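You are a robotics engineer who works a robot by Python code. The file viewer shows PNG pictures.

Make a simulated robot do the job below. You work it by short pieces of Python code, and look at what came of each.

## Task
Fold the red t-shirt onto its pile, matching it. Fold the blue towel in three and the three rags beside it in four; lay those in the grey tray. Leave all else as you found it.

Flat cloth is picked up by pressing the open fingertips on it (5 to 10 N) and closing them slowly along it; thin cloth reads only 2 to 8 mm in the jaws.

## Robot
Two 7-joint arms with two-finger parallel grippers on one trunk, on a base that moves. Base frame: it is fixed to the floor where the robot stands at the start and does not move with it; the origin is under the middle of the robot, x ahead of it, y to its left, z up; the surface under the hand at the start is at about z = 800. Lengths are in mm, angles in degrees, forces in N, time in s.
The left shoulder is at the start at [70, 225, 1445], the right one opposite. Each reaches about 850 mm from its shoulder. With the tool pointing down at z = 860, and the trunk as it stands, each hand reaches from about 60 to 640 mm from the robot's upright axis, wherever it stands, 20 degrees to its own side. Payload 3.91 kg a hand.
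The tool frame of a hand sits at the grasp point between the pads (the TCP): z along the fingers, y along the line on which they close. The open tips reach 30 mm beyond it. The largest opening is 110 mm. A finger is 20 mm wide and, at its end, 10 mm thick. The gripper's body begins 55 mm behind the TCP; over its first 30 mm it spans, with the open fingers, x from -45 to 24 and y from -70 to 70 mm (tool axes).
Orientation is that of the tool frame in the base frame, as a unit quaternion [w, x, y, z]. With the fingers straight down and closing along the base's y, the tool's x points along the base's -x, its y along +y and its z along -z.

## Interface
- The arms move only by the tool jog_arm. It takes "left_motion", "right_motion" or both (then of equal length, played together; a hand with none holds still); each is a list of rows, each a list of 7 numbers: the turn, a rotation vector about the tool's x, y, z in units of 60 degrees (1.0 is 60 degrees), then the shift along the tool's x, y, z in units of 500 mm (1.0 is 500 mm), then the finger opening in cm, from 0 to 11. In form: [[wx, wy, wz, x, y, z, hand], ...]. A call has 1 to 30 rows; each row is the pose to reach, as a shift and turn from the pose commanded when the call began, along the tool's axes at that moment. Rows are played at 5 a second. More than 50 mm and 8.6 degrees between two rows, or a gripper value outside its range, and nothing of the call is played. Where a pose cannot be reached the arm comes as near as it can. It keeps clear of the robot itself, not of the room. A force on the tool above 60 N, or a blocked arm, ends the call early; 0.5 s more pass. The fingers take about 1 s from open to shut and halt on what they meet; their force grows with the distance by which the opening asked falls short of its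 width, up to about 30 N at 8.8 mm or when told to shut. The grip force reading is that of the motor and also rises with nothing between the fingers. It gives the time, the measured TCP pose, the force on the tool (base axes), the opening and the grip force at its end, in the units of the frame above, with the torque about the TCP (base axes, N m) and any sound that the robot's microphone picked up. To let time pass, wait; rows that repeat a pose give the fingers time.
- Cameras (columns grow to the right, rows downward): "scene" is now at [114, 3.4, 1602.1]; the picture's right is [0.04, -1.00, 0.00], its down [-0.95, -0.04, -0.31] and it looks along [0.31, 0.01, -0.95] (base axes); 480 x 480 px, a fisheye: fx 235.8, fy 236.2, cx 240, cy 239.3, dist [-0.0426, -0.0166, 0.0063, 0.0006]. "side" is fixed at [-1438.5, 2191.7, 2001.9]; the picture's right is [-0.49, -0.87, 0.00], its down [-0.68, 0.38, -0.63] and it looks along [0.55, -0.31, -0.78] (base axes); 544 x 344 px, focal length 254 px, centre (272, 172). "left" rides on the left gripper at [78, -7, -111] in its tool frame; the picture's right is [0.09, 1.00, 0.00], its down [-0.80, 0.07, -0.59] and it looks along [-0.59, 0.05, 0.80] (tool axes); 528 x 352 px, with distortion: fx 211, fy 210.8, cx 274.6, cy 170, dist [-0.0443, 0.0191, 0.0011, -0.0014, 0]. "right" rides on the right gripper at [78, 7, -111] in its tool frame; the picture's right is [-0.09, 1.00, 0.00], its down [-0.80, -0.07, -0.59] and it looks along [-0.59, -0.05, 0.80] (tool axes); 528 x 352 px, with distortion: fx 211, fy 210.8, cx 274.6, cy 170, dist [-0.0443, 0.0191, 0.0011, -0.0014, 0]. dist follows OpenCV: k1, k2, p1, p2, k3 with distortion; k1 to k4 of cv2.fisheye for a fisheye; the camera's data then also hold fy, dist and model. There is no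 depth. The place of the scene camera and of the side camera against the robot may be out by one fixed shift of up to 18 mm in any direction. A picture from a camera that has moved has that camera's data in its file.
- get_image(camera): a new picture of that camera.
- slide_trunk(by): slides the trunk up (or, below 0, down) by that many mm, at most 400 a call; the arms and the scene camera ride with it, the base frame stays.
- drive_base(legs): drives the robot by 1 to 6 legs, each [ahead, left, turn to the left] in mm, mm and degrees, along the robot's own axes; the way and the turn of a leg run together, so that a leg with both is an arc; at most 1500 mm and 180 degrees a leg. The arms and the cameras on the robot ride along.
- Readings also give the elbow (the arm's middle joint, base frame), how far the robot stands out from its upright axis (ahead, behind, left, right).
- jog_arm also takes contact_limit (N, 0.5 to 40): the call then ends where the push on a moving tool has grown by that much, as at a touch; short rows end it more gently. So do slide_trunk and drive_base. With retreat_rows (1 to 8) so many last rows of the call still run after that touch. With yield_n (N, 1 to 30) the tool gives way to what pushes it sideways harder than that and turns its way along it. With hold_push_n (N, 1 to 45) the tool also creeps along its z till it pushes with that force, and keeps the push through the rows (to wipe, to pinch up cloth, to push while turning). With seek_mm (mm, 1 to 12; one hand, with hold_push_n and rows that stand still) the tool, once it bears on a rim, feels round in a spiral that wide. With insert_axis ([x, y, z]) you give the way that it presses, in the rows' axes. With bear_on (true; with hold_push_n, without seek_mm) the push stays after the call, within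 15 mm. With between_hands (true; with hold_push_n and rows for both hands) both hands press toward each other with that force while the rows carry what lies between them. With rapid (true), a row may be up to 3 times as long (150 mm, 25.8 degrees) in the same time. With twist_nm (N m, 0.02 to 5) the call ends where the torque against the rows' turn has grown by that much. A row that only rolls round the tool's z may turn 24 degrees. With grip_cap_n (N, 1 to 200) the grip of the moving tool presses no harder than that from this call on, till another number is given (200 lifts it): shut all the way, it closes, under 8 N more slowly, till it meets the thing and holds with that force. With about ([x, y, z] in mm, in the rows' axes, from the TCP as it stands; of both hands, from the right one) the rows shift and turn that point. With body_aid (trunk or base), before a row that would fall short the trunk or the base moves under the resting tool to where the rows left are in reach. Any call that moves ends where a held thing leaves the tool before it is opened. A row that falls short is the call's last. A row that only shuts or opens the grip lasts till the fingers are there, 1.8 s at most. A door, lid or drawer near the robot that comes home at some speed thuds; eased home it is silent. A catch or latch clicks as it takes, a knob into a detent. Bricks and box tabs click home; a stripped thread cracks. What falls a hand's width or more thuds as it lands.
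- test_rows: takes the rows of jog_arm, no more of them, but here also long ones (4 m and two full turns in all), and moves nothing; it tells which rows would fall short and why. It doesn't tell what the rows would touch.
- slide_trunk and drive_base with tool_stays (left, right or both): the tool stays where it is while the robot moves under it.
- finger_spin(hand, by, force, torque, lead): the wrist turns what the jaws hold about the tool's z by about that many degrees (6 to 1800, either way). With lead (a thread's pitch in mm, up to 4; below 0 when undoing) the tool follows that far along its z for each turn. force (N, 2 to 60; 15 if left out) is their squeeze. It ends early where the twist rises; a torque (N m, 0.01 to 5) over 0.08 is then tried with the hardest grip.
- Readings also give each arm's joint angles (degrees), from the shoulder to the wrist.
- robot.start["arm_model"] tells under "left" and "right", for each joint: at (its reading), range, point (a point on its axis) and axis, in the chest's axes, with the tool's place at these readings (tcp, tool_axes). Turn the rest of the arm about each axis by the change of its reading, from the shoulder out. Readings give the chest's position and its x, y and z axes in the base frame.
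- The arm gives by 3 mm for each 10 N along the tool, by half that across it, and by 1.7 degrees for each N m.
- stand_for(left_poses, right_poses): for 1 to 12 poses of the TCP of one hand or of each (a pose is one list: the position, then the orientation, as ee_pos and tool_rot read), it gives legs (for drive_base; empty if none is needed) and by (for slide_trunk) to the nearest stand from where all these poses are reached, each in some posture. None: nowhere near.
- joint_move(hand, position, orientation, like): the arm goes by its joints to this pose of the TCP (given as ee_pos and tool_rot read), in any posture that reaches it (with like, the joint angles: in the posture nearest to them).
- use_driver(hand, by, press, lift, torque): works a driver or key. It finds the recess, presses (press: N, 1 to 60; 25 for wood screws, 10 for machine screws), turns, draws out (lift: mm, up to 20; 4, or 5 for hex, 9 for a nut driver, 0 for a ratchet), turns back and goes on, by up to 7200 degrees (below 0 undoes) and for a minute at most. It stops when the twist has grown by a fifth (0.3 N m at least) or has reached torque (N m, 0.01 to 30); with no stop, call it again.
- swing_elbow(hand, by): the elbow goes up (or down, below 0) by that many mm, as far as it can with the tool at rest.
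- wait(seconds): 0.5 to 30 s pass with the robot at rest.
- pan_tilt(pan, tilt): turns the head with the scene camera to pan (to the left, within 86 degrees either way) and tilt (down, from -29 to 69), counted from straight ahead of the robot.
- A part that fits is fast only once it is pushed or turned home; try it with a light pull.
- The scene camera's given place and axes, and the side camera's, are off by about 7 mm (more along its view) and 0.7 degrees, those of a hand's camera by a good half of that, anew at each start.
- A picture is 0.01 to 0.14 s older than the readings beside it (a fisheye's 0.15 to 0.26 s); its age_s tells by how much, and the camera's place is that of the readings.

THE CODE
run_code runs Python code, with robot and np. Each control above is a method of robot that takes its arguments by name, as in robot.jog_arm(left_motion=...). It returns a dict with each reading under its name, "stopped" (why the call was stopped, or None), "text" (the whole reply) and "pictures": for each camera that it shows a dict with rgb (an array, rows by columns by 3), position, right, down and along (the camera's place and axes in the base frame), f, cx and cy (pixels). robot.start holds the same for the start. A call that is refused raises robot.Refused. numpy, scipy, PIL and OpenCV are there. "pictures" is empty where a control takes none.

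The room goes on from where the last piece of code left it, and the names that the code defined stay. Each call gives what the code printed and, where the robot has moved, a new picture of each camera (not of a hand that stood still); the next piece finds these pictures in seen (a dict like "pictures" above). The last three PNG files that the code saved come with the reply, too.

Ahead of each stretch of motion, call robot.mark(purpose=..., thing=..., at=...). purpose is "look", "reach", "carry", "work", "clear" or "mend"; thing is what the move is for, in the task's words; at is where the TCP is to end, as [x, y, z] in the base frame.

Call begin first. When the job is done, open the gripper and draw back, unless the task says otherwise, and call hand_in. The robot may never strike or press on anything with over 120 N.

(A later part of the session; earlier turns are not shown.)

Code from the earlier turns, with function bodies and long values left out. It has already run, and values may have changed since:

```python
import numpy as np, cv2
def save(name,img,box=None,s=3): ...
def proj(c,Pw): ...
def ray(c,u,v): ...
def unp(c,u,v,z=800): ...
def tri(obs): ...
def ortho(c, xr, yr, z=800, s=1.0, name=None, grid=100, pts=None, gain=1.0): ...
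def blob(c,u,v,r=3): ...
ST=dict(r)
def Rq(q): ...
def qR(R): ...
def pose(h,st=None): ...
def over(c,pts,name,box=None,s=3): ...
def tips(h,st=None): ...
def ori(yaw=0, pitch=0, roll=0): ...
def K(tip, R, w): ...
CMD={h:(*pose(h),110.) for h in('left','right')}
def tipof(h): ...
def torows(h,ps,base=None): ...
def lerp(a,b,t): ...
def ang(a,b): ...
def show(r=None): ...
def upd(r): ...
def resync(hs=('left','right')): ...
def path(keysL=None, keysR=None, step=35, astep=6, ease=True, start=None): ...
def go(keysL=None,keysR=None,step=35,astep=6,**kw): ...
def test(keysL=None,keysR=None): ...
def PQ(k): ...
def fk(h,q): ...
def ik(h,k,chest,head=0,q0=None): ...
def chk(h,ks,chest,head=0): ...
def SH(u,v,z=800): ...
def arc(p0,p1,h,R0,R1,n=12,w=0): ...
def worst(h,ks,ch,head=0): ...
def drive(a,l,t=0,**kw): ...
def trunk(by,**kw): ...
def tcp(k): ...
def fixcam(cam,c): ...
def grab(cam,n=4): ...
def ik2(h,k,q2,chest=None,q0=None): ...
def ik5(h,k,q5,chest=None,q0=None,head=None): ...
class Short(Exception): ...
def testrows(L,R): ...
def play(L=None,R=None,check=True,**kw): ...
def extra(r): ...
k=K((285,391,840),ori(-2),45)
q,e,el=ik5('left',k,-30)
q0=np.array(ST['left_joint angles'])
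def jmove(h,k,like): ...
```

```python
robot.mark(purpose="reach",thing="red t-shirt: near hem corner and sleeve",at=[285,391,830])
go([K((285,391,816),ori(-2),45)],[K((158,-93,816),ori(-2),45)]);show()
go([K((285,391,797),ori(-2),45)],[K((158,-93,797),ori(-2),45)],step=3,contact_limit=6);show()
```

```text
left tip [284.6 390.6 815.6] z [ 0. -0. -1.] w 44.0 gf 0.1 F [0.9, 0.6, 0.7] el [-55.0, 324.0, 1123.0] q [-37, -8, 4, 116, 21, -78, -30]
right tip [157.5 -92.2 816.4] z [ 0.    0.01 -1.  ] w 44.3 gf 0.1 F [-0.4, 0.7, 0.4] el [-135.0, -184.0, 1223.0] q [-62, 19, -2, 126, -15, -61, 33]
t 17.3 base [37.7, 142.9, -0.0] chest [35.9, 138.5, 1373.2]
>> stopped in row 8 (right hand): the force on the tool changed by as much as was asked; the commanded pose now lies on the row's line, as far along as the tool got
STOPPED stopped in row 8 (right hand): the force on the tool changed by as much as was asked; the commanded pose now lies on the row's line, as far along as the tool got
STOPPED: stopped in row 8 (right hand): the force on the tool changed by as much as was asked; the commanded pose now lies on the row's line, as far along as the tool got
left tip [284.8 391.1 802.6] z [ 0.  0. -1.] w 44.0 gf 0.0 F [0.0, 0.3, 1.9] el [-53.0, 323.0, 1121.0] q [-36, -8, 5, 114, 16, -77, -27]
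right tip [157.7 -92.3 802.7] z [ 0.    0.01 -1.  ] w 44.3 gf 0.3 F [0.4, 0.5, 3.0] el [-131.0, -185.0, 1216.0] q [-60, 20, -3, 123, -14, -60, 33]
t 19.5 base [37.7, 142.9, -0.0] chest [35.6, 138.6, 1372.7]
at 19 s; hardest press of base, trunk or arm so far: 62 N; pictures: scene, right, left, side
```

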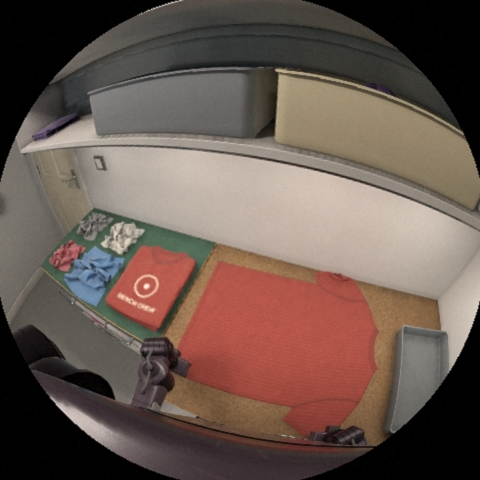

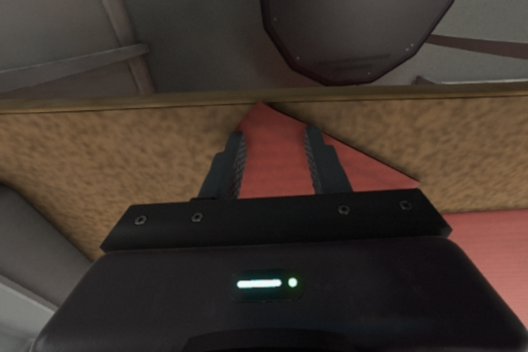

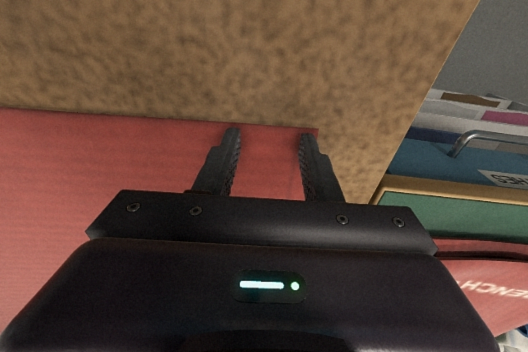

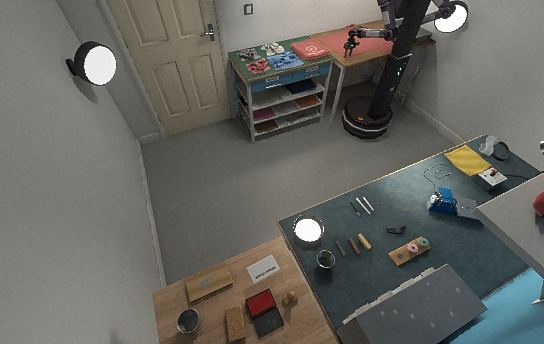

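```python
def pinch(hs,shift=None,f=7,n=7,pre=3,post=2,**kw):
    out={}
    for h in hs:
        p,R,w=CMD[h];s=np.array((shift or {}).get(h,(0,0,0)),float)
        out[h]=[(p,R,w)]*pre+[(p+s*t,R,w*(1-t)) for t in np.linspace(0,1,n+1)[1:]]+[(p+s,R,0)]*post
    return play(out.get('left'),out.get('right'),hold_push_n=f,**kw)
robot.mark(purpose="work",thing="red t-shirt: pinch the near side",at=[285,376,832])
pinch(['left','right'],{'left':(-0.5,-15,0)});show()
L2=grab('left',2);R2=grab('right',2)
save('a.png',L2['rgb'],(150,70,400,220),4);save('b.png',R2['rgb'],(150,70,400,220),4)
```

```text
left tip [284.9 377.  802.1] z [ 0. -0. -1.] w 5.9 gf 6.6 F [0.3, 2.1, 6.7] el [-56.0, 331.0, 1122.0] q [-37, -6, 1, 114, 18, -76, -25]
right tip [158.3 -91.1 802.5] z [ 0.01  0.   -1.  ] w 3.5 gf 30.0 F [2.3, 2.8, 6.6] el [-130.0, -187.0, 1216.1] q [-60, 20, -4, 123, -13, -60, 33]
t 22.5 base [37.7, 142.9, -0.0] chest [35.5, 138.8, 1372.8]
at 23 s; hardest press of base, trunk or arm so far: 62 N; pictures: scene, right, left, side, a.png, b.png
```

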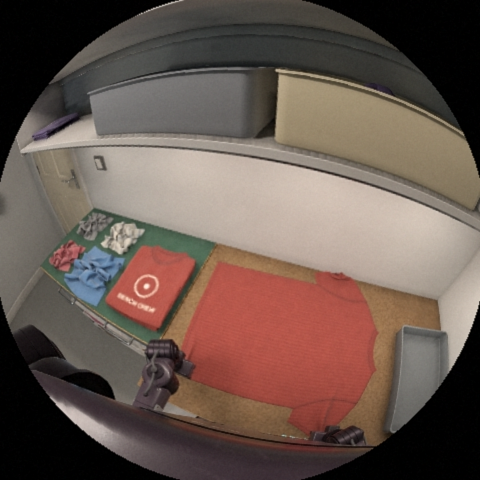

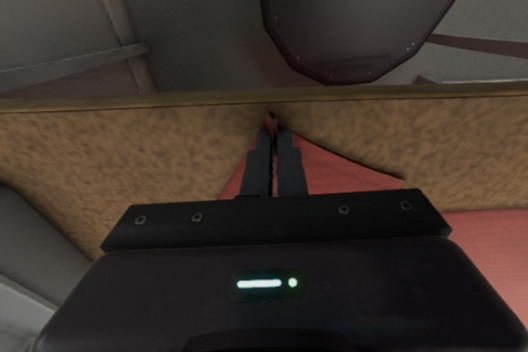

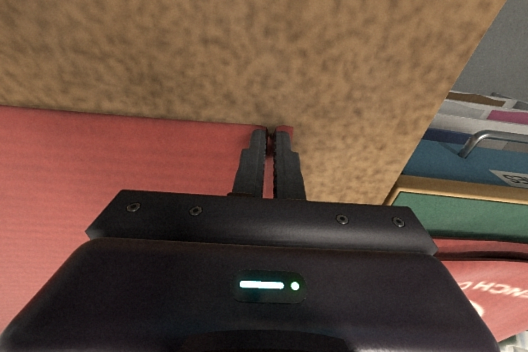

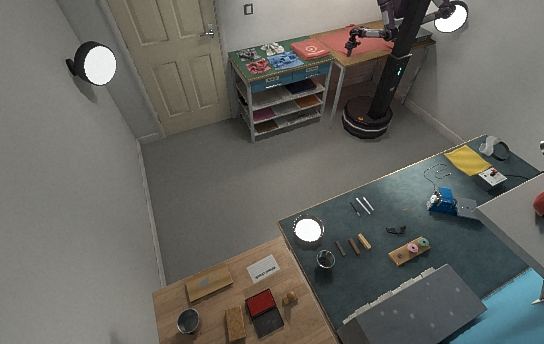

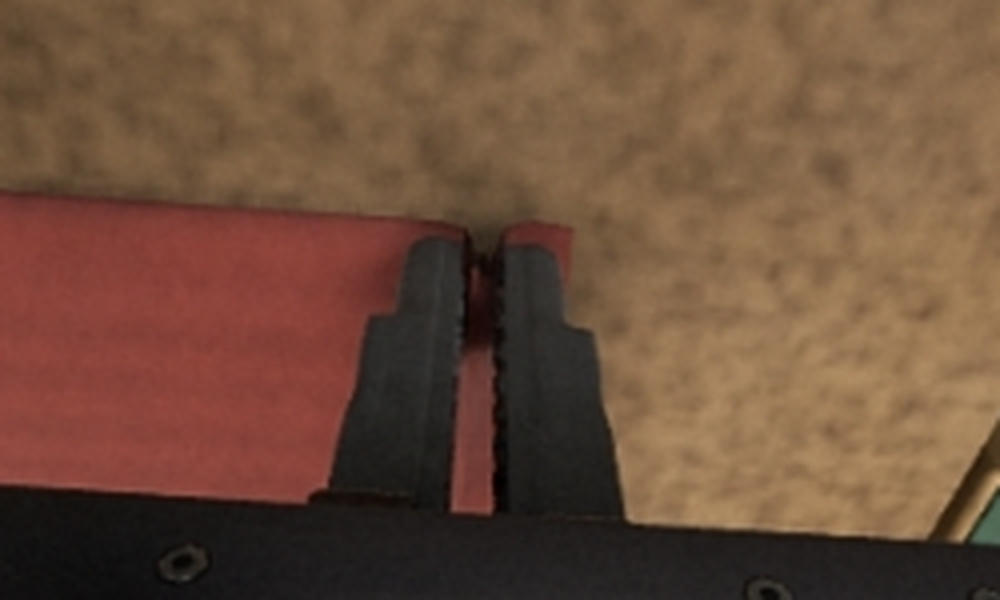

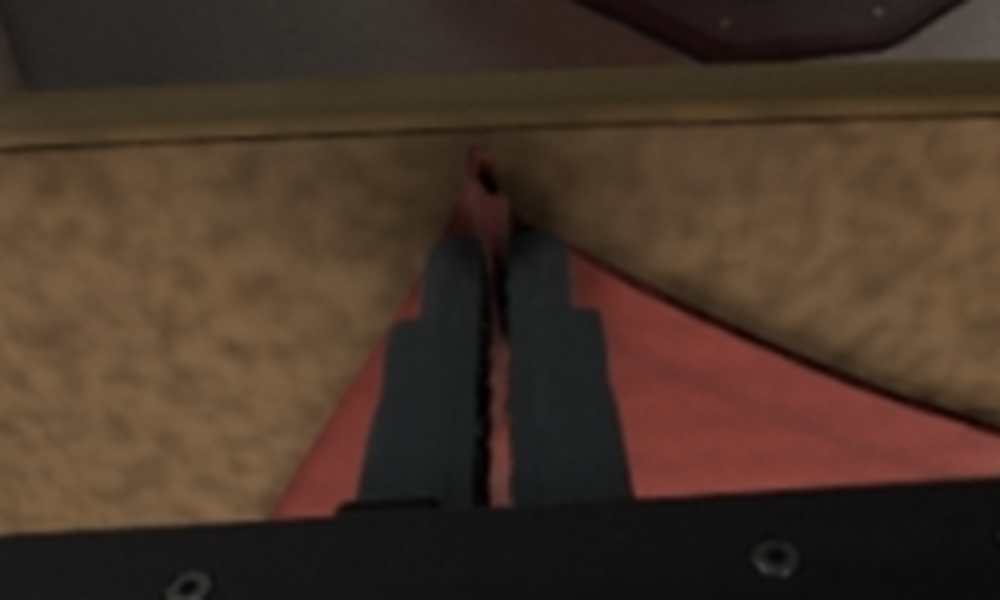

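```python
def arcp(p0,p1,h,pit,yaw,ts,w=0):
    p0=np.array(p0,float);p1=np.array(p1,float);o=[]
    for t in ts:
        s=(1-np.cos(np.pi*t))/2;p=p0+(p1-p0)*s;p[2]+=h*np.sin(np.pi*t)
        o.append(K(p,ori(yaw,np.interp(t,np.linspace(0,1,len(pit)),pit)),w))
    return o
ts=np.linspace(0,1,21)[1:]
FL=arcp((285,377,803),(471,370,812),75,[0,0,-25],-2,ts)
FR=arcp((158,-91,803),(558,-107,812),160,[0,6,10,6,-10],-2,ts)
print(testrows(FL,FR))
robot.mark(purpose="work",thing="red t-shirt: fold the near side in",at=tcp(FR[-1]))
play([CMD['left']]+FL[:10],[CMD['right']]+FR[:10]);show()
save('a.png',grab('scene')['rgb'],(90,220,420,450),4)
```

```text
every row is in reach
left tip [377.4 372.7 879.3] z [-0. -0. -1.] w 5.1 gf 3.6 F [0.0, 0.2, -0.5] el [189.0, 593.0, 1197.0] q [21, 52, -47, 109, -83, -39, 127]
right tip [358.7 -99.1 964. ] z [ 0.17 -0.02 -0.99] w 3.5 gf 30.3 F [-1.0, 1.7, -1.1] el [203.0, -361.0, 1300.1] q [51, 70, -77, 133, -76, -34, 149]
t 30.8 base [37.7, 142.9, -0.0] chest [39.1, 139.0, 1372.7]
at 31 s; hardest press of base, trunk or arm so far: 62 N; pictures: scene, right, left, side, a.png
```

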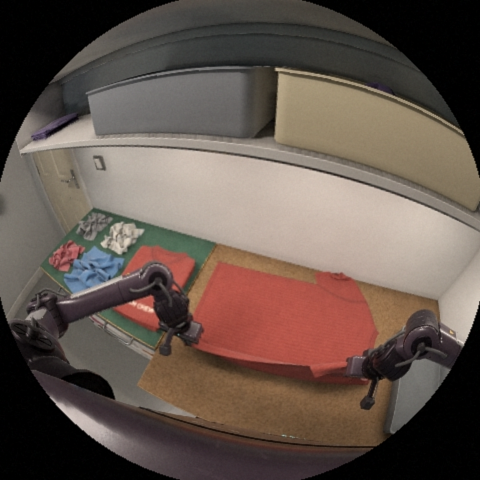

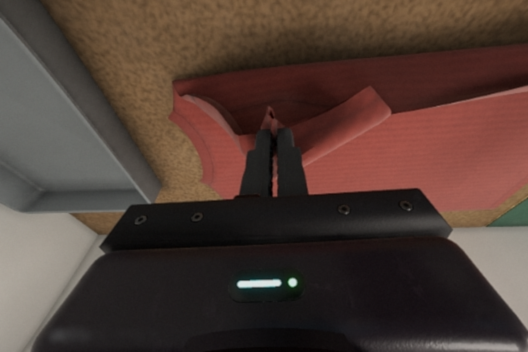

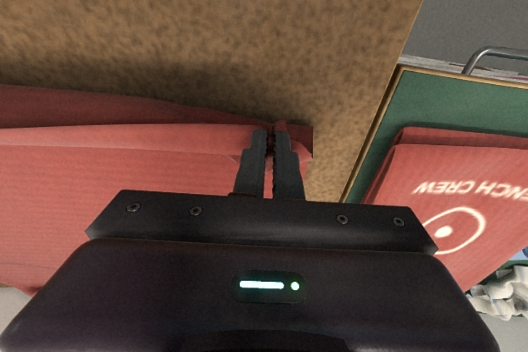

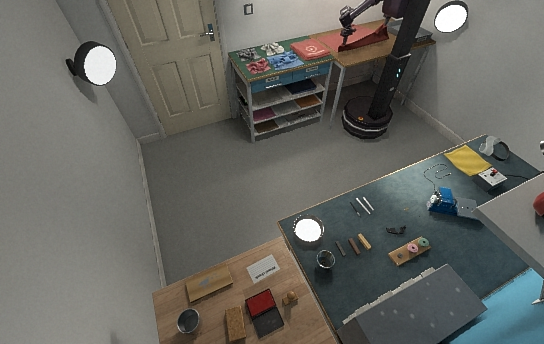

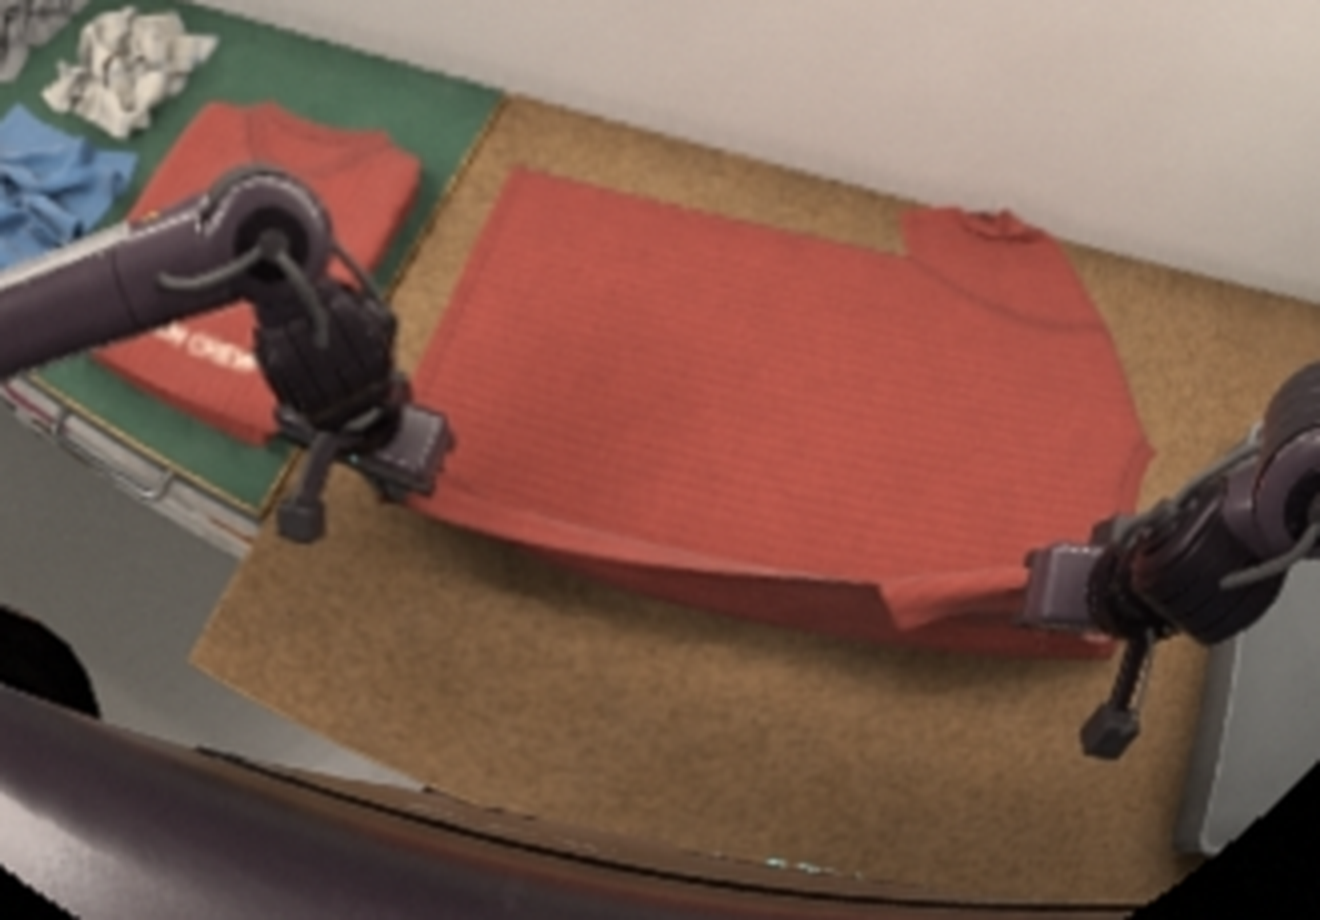

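```python
play(FL[10:],FR[10:]);show()
S=grab('scene');ortho(S,(200,880),(-350,550),z=805,s=1.3,name='a.png',grid=50)
```

```text
left tip [472.2 369.5 810.6] z [-0.42  0.01 -0.91] w 5.1 gf 3.6 F [0.1, -1.3, 4.6] el [361.0, 436.0, 1232.0] q [62, 18, -99, 37, -82, 5, 108]
right tip [ 559.1 -106.5  808.6] z [-0.18  0.   -0.98] w 3.5 gf 30.1 F [-1.8, 1.4, 4.7] el [360.0, -158.0, 1230.0] q [60, 18, -84, 30, -73, -8, 101]
t 33.9 base [37.7, 142.9, -0.0] chest [39.6, 139.4, 1373.1]
at 36 s; hardest press of base, trunk or arm so far: 62 N; pictures: scene, right, left, side, a.png
```

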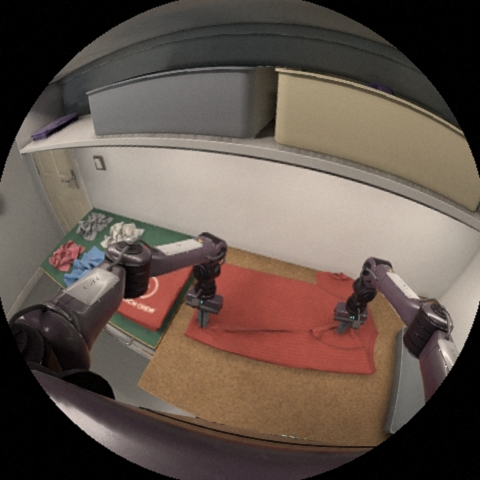

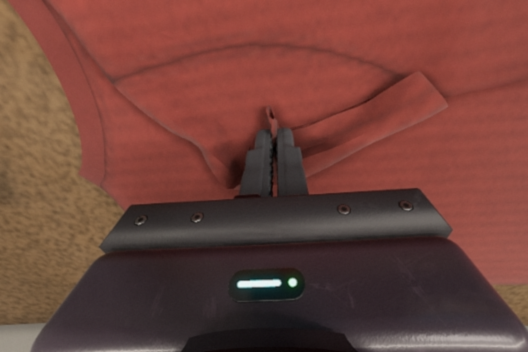

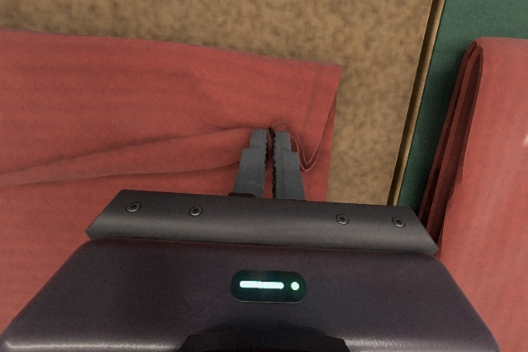

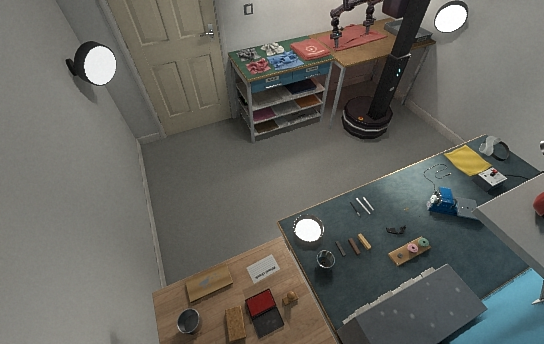

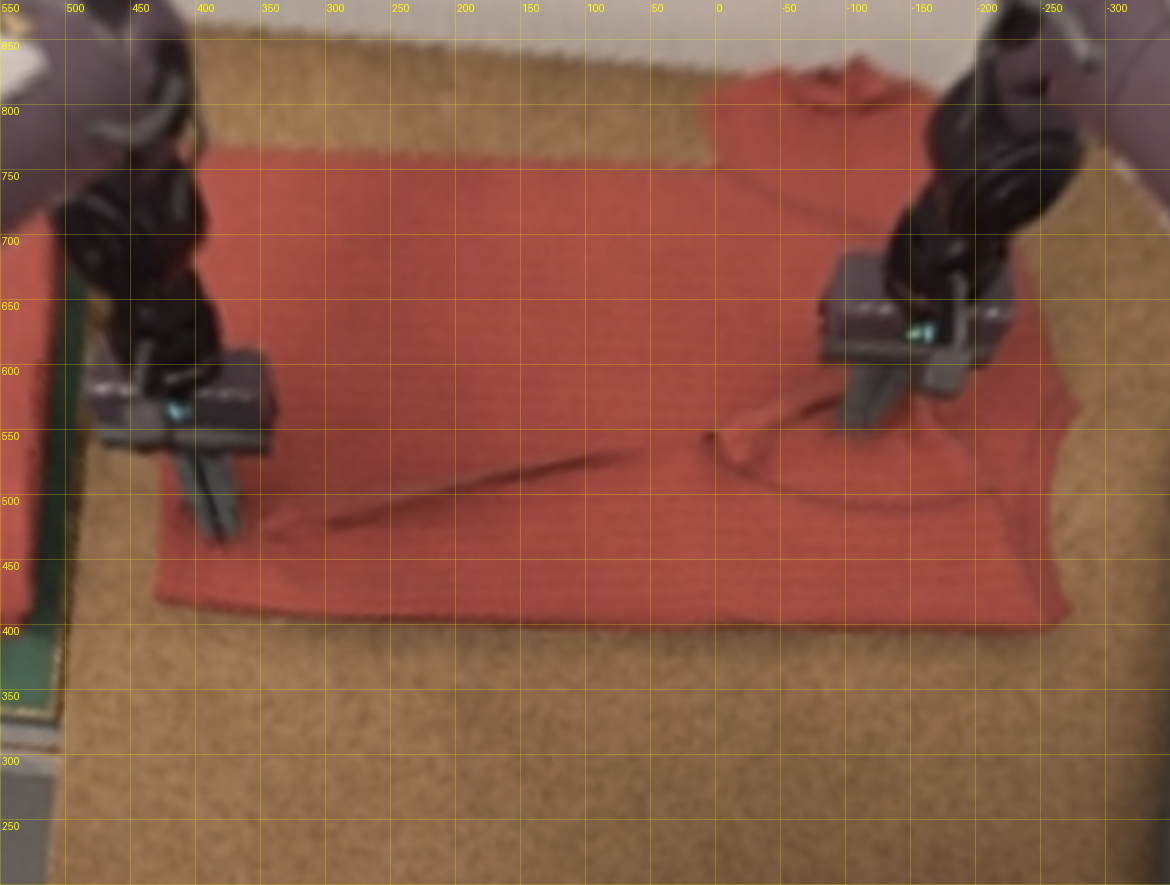

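```python
robot.mark(purpose="mend",thing="red t-shirt: near fold line",at=[335,372,880])
kl=[K((445,371,850),ori(-2,-25),0),K((395,372,875),ori(-2,-25),0),K((345,374,868),ori(-2,-25),0)]
kr=[K((510,-105,900),ori(-2,-10),0),K((420,-101,955),ori(-2,-10),0),K((325,-97,958),ori(-2,-10),0)]
go(kl,kr,step=28);show()
Lc=grab('left',2);Rc_=grab('right',2);S=grab('scene')
ortho(S,(200,880),(-350,550),z=803,s=1.3,name='a.png',grid=50)
```

```text
left tip [344.4 373.6 864.8] z [-0.43  0.01 -0.9 ] w 5.1 gf 3.1 F [1.0, 0.7, -1.0] el [327.0, 555.0, 1301.0] q [74, 43, -116, 94, -71, 5, 139]
right tip [324.9 -96.5 955.1] z [-0.18  0.   -0.98] w 3.5 gf 30.1 F [0.8, 1.8, -1.7] el [263.0, -341.0, 1345.0] q [82, 62, -110, 125, -74, -9, 154]
t 40.8 base [37.7, 142.9, -0.0] chest [40.6, 138.9, 1372.5]
at 41 s; hardest press of base, trunk or arm so far: 62 N; pictures: scene, right, left, side, a.png
```

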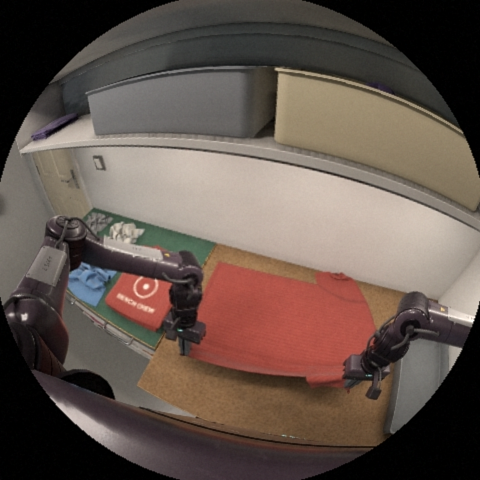

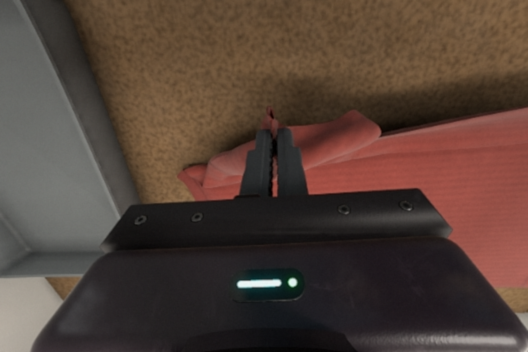

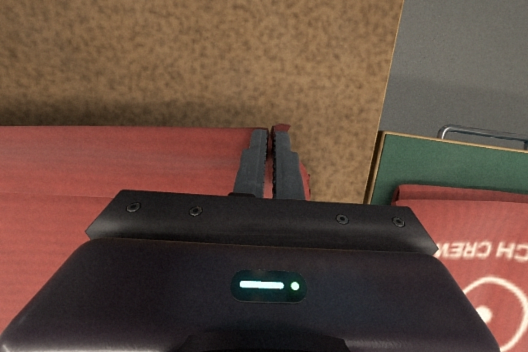

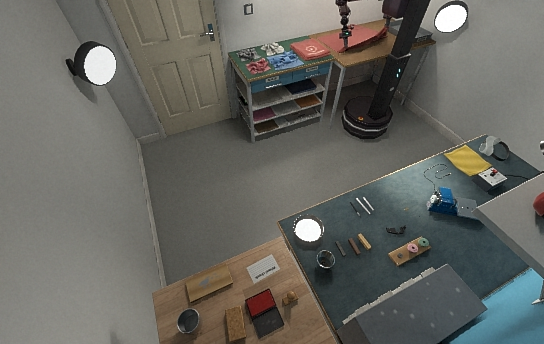

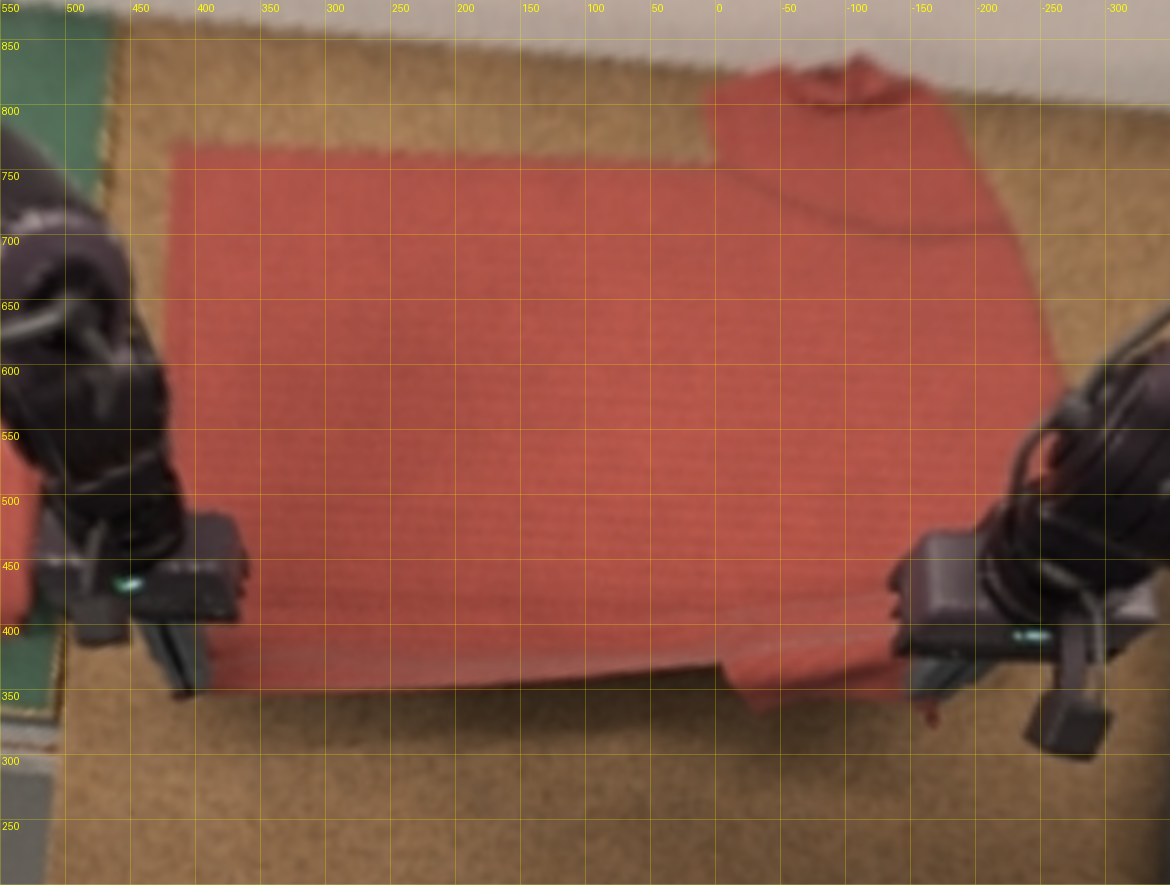

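```python
kl=[K((375,373,860),ori(-2,-33),0),K((398,372,845),ori(-2,-40),0),K((410,372,828),ori(-2,-45),0)]
kr=[K((395,-100,925),ori(-2,-20),0),K((455,-103,875),ori(-2,-28),0),K((488,-104,826),ori(-2,-35),0)]
L,R=path(kl,kr,step=25);print(testrows(L,R))
```

```text
left hand would fall short: row 11, 12 (row 11: joint 3, 5 at its end (1 is at the shoulder); short by 4.0 mm and 1.0 degrees; another posture of the arm reaches the last pose; with body_aid the robot looks for a place from which the rows are in reach)
right hand would fall short: row 11, 12 (row 11: joint 3 at its end (1 is at the shoulder); short by 12.0 mm and 1.0 degrees; another posture of the arm reaches the last pose; with body_aid the robot looks for a place from which the rows are in reach)
at 41 s; hardest press of base, trunk or arm so far: 62 N; pictures: scene, side
```

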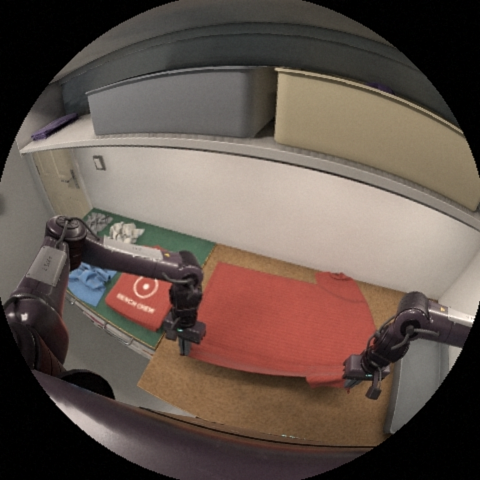

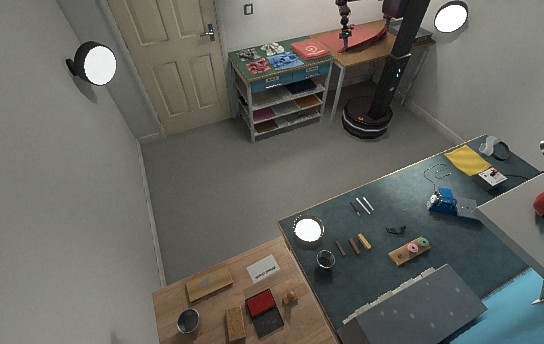

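```python
kl=[K((372,373,860),ori(-2,-30),0),K((394,372,845),ori(-2,-34),0),K((404,372,826),ori(-2,-38),0)]
kr=[K((395,-100,925),ori(-2,-15),0),K((455,-103,875),ori(-2,-20),0),K((486,-104,824),ori(-2,-25),0)]
robot.mark(purpose="work",thing="red t-shirt: fold the near side in",at=tcp(kr[-1]))
go(kl,kr,step=25);show()
S=grab('scene');ortho(S,(200,880),(-350,550),z=805,s=1.3,name='a.png',grid=50)
```

```text
left tip [404.1 371.5 823. ] z [-0.61  0.02 -0.79] w 5.1 gf 3.8 F [-1.0, -0.4, -0.5] el [376.0, 432.0, 1260.0] q [70, 16, -127, 50, -76, 32, 120]
right tip [ 485.4 -104.3  819.9] z [-0.43  0.01 -0.9 ] w 3.5 gf 29.7 F [0.8, 0.6, -1.3] el [376.0, -155.0, 1261.0] q [69, 17, -119, 41, -74, 24, 118]
t 44.6 base [37.7, 142.9, -0.0] chest [42.3, 139.0, 1373.3]
at 45 s; hardest press of base, trunk or arm so far: 62 N; pictures: scene, right, left, side, a.png
```

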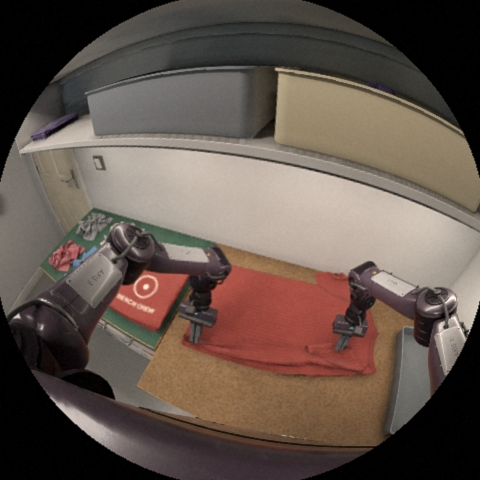

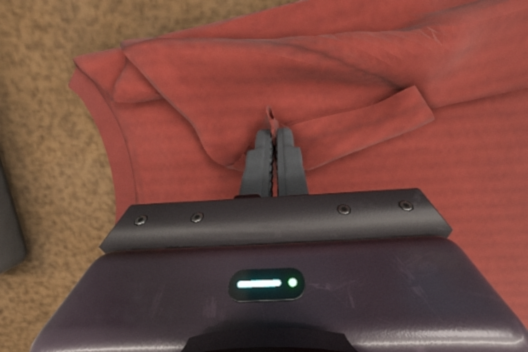

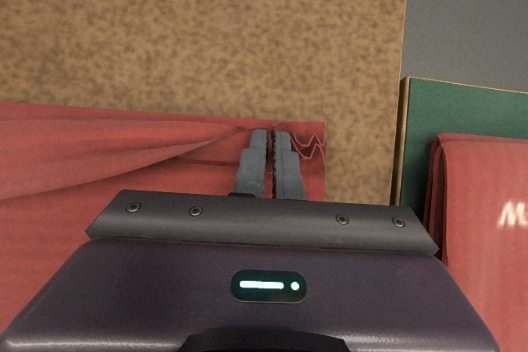

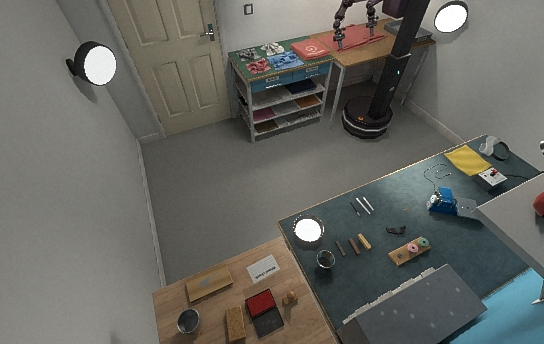

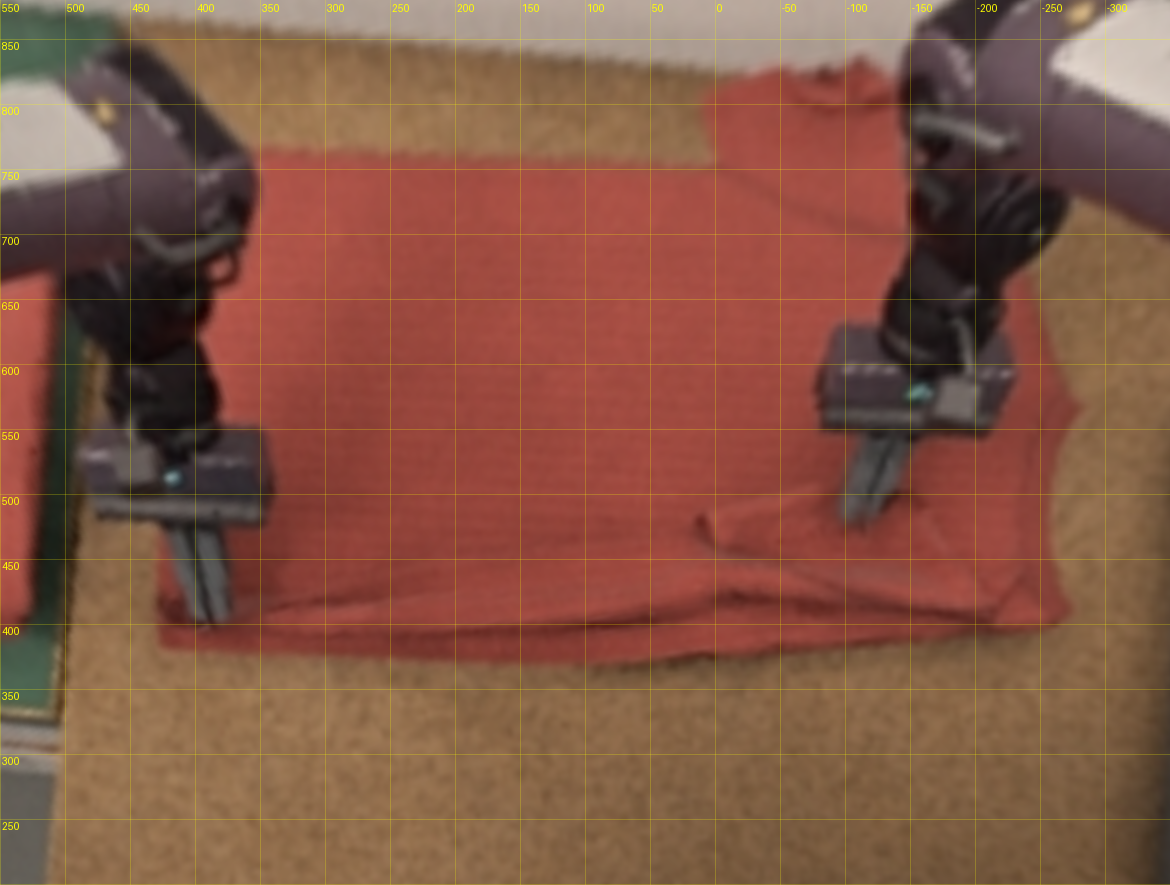

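```python
Lc=grab('left',4);Rc_=grab('right',4)
def enh(img,lo=1,hi=99.5):
    g=img.astype(float);m=g[:,:,0];a,b=np.percentile(m,[lo,hi]);return np.clip((g-a*0.6)/(b-a*0.6)*255,0,255).astype(np.uint8)
save('a.png',enh(Lc['rgb'][60:220,0:400]),None,3.5);save('b.png',enh(Rc_['rgb'][0:215,40:528]),None,3)
save('c.png',enh(S['rgb'][310:400,170:390]),None,6)
```

```text
at 45 s; hardest press of base, trunk or arm so far: 62 N; pictures: a.png, b.png, c.png
```

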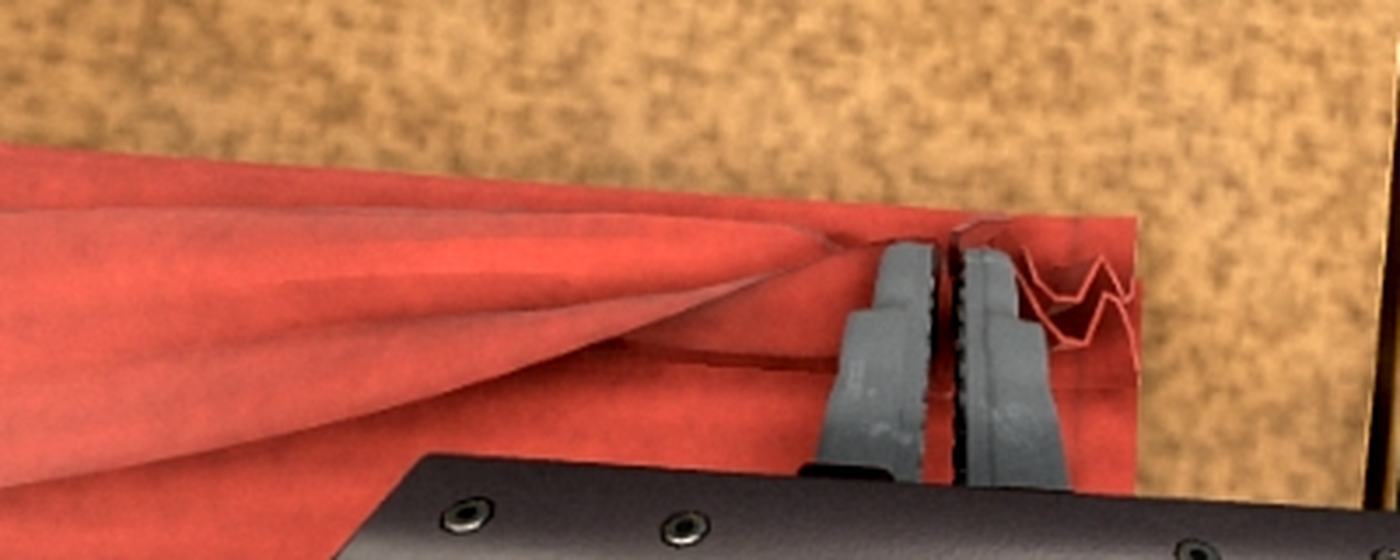

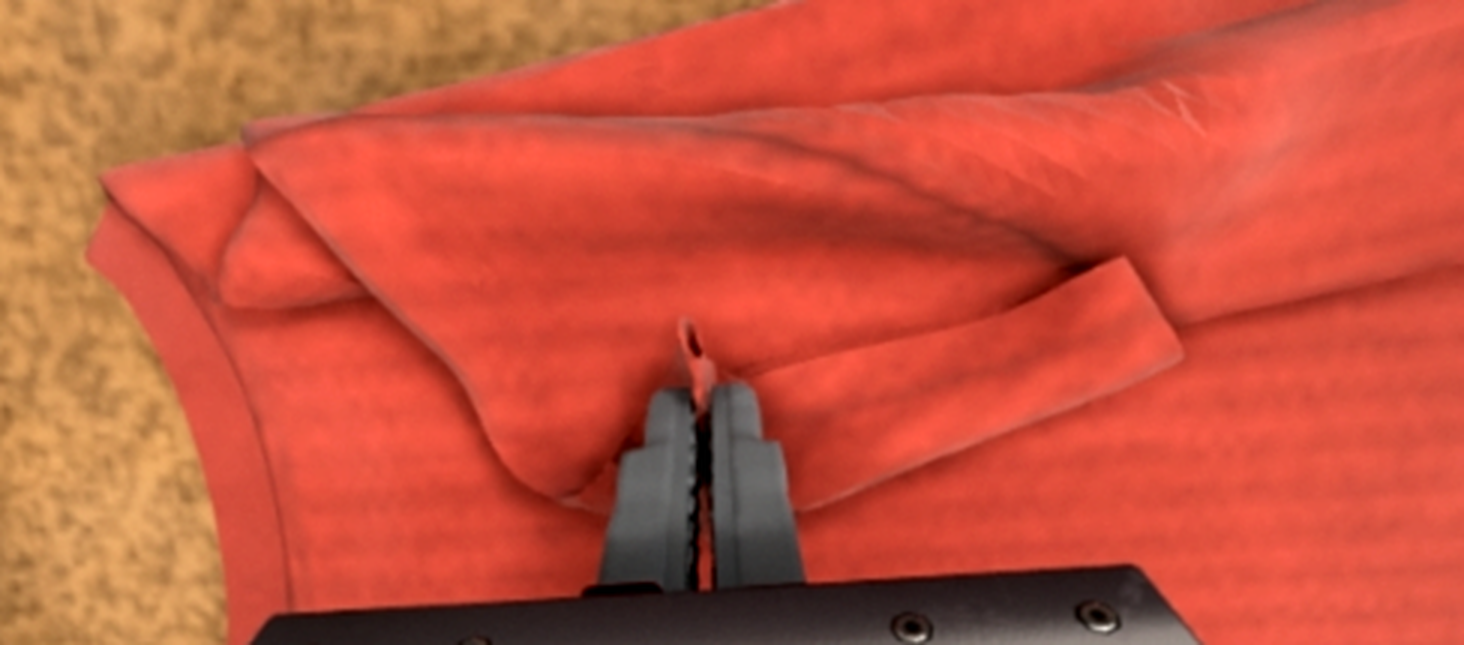

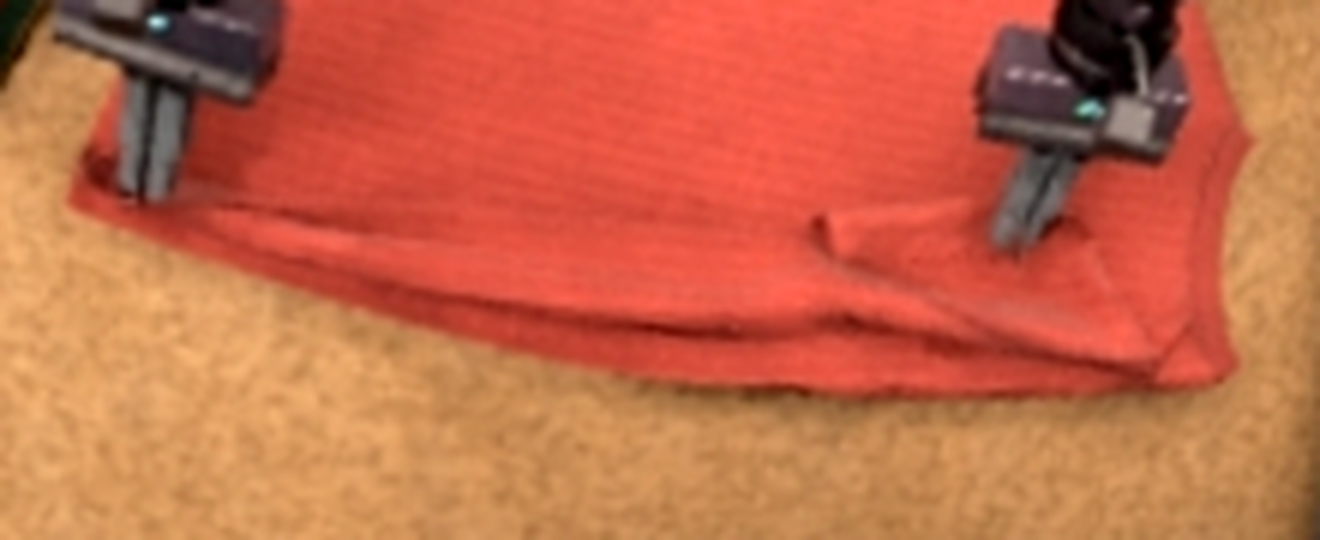

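```python
def camrel(h,c):
    p,R=pose(h);return dict(c,position=R.T@(c['position']-p),right=R.T@c['right'],down=R.T@c['down'],along=R.T@c['along'])
CR={'left':camrel('left',Lc),'right':camrel('right',Rc_)}
def camat(h,k):
    c=CR[h];p,R=k[0],k[1];return dict(c,position=p+R@c['position'],right=R@c['right'],down=R@c['down'],along=R@c['along'])
c=camat('right',K((358.7,-99.1,964),ori(-2,10),0))
print([unp(c,*x,803).round() for x in[(175,82),(170,118),(300,66),(400,56),(528,45)]])
c=camat('right',K((324.9,-96.5,955),ori(-2,-10),0))
print([unp(c,*x,803).round() for x in[(178,175),(195,165),(212,160)]])
c=camat('left',K((377.4,372.7,879.3),ori(-2,0),0))
print([unp(c,*x,803).round() for x in[(313,127),(200,110),(0,86)]])
c=camat('left',K((472.2,369.5,810.6),ori(-2,-25),0))
print([unp(c,*x,803).round() for x in[(341,66),(200,47),(0,30)]],unp(c,312,168,812).round())
print([unp(Lc,x/3.5,60+y/3.5,806).round() for x,y in[(1137,217),(1137,385),(620,345),(0,145)]])
```

```text
[array([ 365., -236.,  803.]), array([ 418., -270.,  803.]), array([366., -64., 803.]), array([368.,  65., 803.]), array([375., 221., 803.])]
[array([ 415., -272.,  803.]), array([ 401., -238.,  803.]), array([ 395., -208.,  803.])]
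[array([398., 421., 803.]), array([385., 298., 803.]), array([370., 104., 803.])]
[array([413., 421., 803.]), array([406., 316., 803.]), array([404., 182., 803.])] [491. 403. 812.]
[array([382., 418., 806.]), array([423., 419., 806.]), array([418., 296., 806.]), array([377., 157., 806.])]
at 45 s; hardest press of base, trunk or arm so far: 62 N; pictures: none, as the robot has not moved
```

```python
kl=[K((385,373,868),ori(-2,-25),0),K((330,375,868),ori(-2,-10),0),K((295,376,838),ori(-2,5),0),K((284,377,812),ori(-2,12),0)]
kr=[K((410,-101,935),ori(-2,-12),0),K((270,-95,945),ori(-2,0),0),K((185,-92,880),ori(-2,5),0),K((157,-91,815),ori(-2,5),0)]
L,R=path(kl,kr,step=32);print(len(L),testrows(L,R))
```

```text
17 every row is in reach
at 45 s; hardest press of base, trunk or arm so far: 62 N; pictures: scene, side
```

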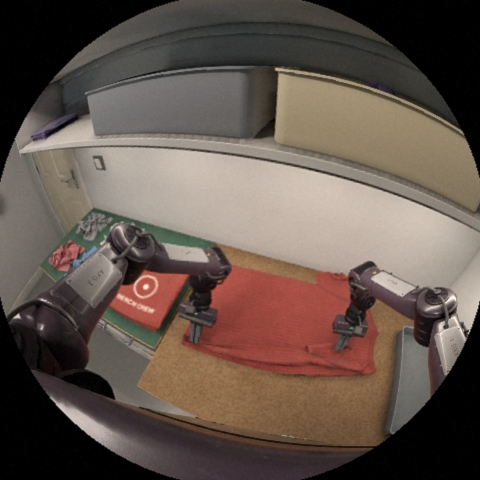

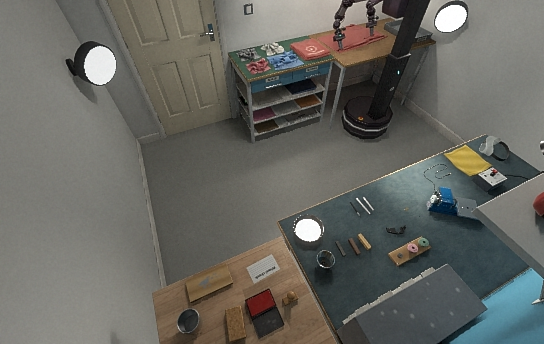

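```python
robot.mark(purpose="mend",thing="red t-shirt: open out the creased flap",at=tcp(kr[-1]))
play(L,R);show()
S=grab('scene');ortho(S,(100,880),(-350,550),z=803,s=1.2,name='a.png',grid=50)
```

```text
left tip [283.2 376.7 809.6] z [ 0.21 -0.01 -0.98] w 5.1 gf 3.3 F [0.6, -0.4, -0.2] el [214.0, 629.0, 1281.0] q [54, 65, -124, 119, -16, -46, 113]
right tip [156.1 -91.8 812.1] z [ 0.08 -0.01 -1.  ] w 3.5 gf 30.1 F [0.0, 0.3, -0.7] el [170.0, -360.0, 1268.0] q [37, 69, -123, 125, -2, -53, 105]
t 49.0 base [37.7, 142.9, -0.0] chest [38.4, 139.0, 1372.4]
at 49 s; hardest press of base, trunk or arm so far: 62 N; pictures: scene, right, left, side, a.png
```

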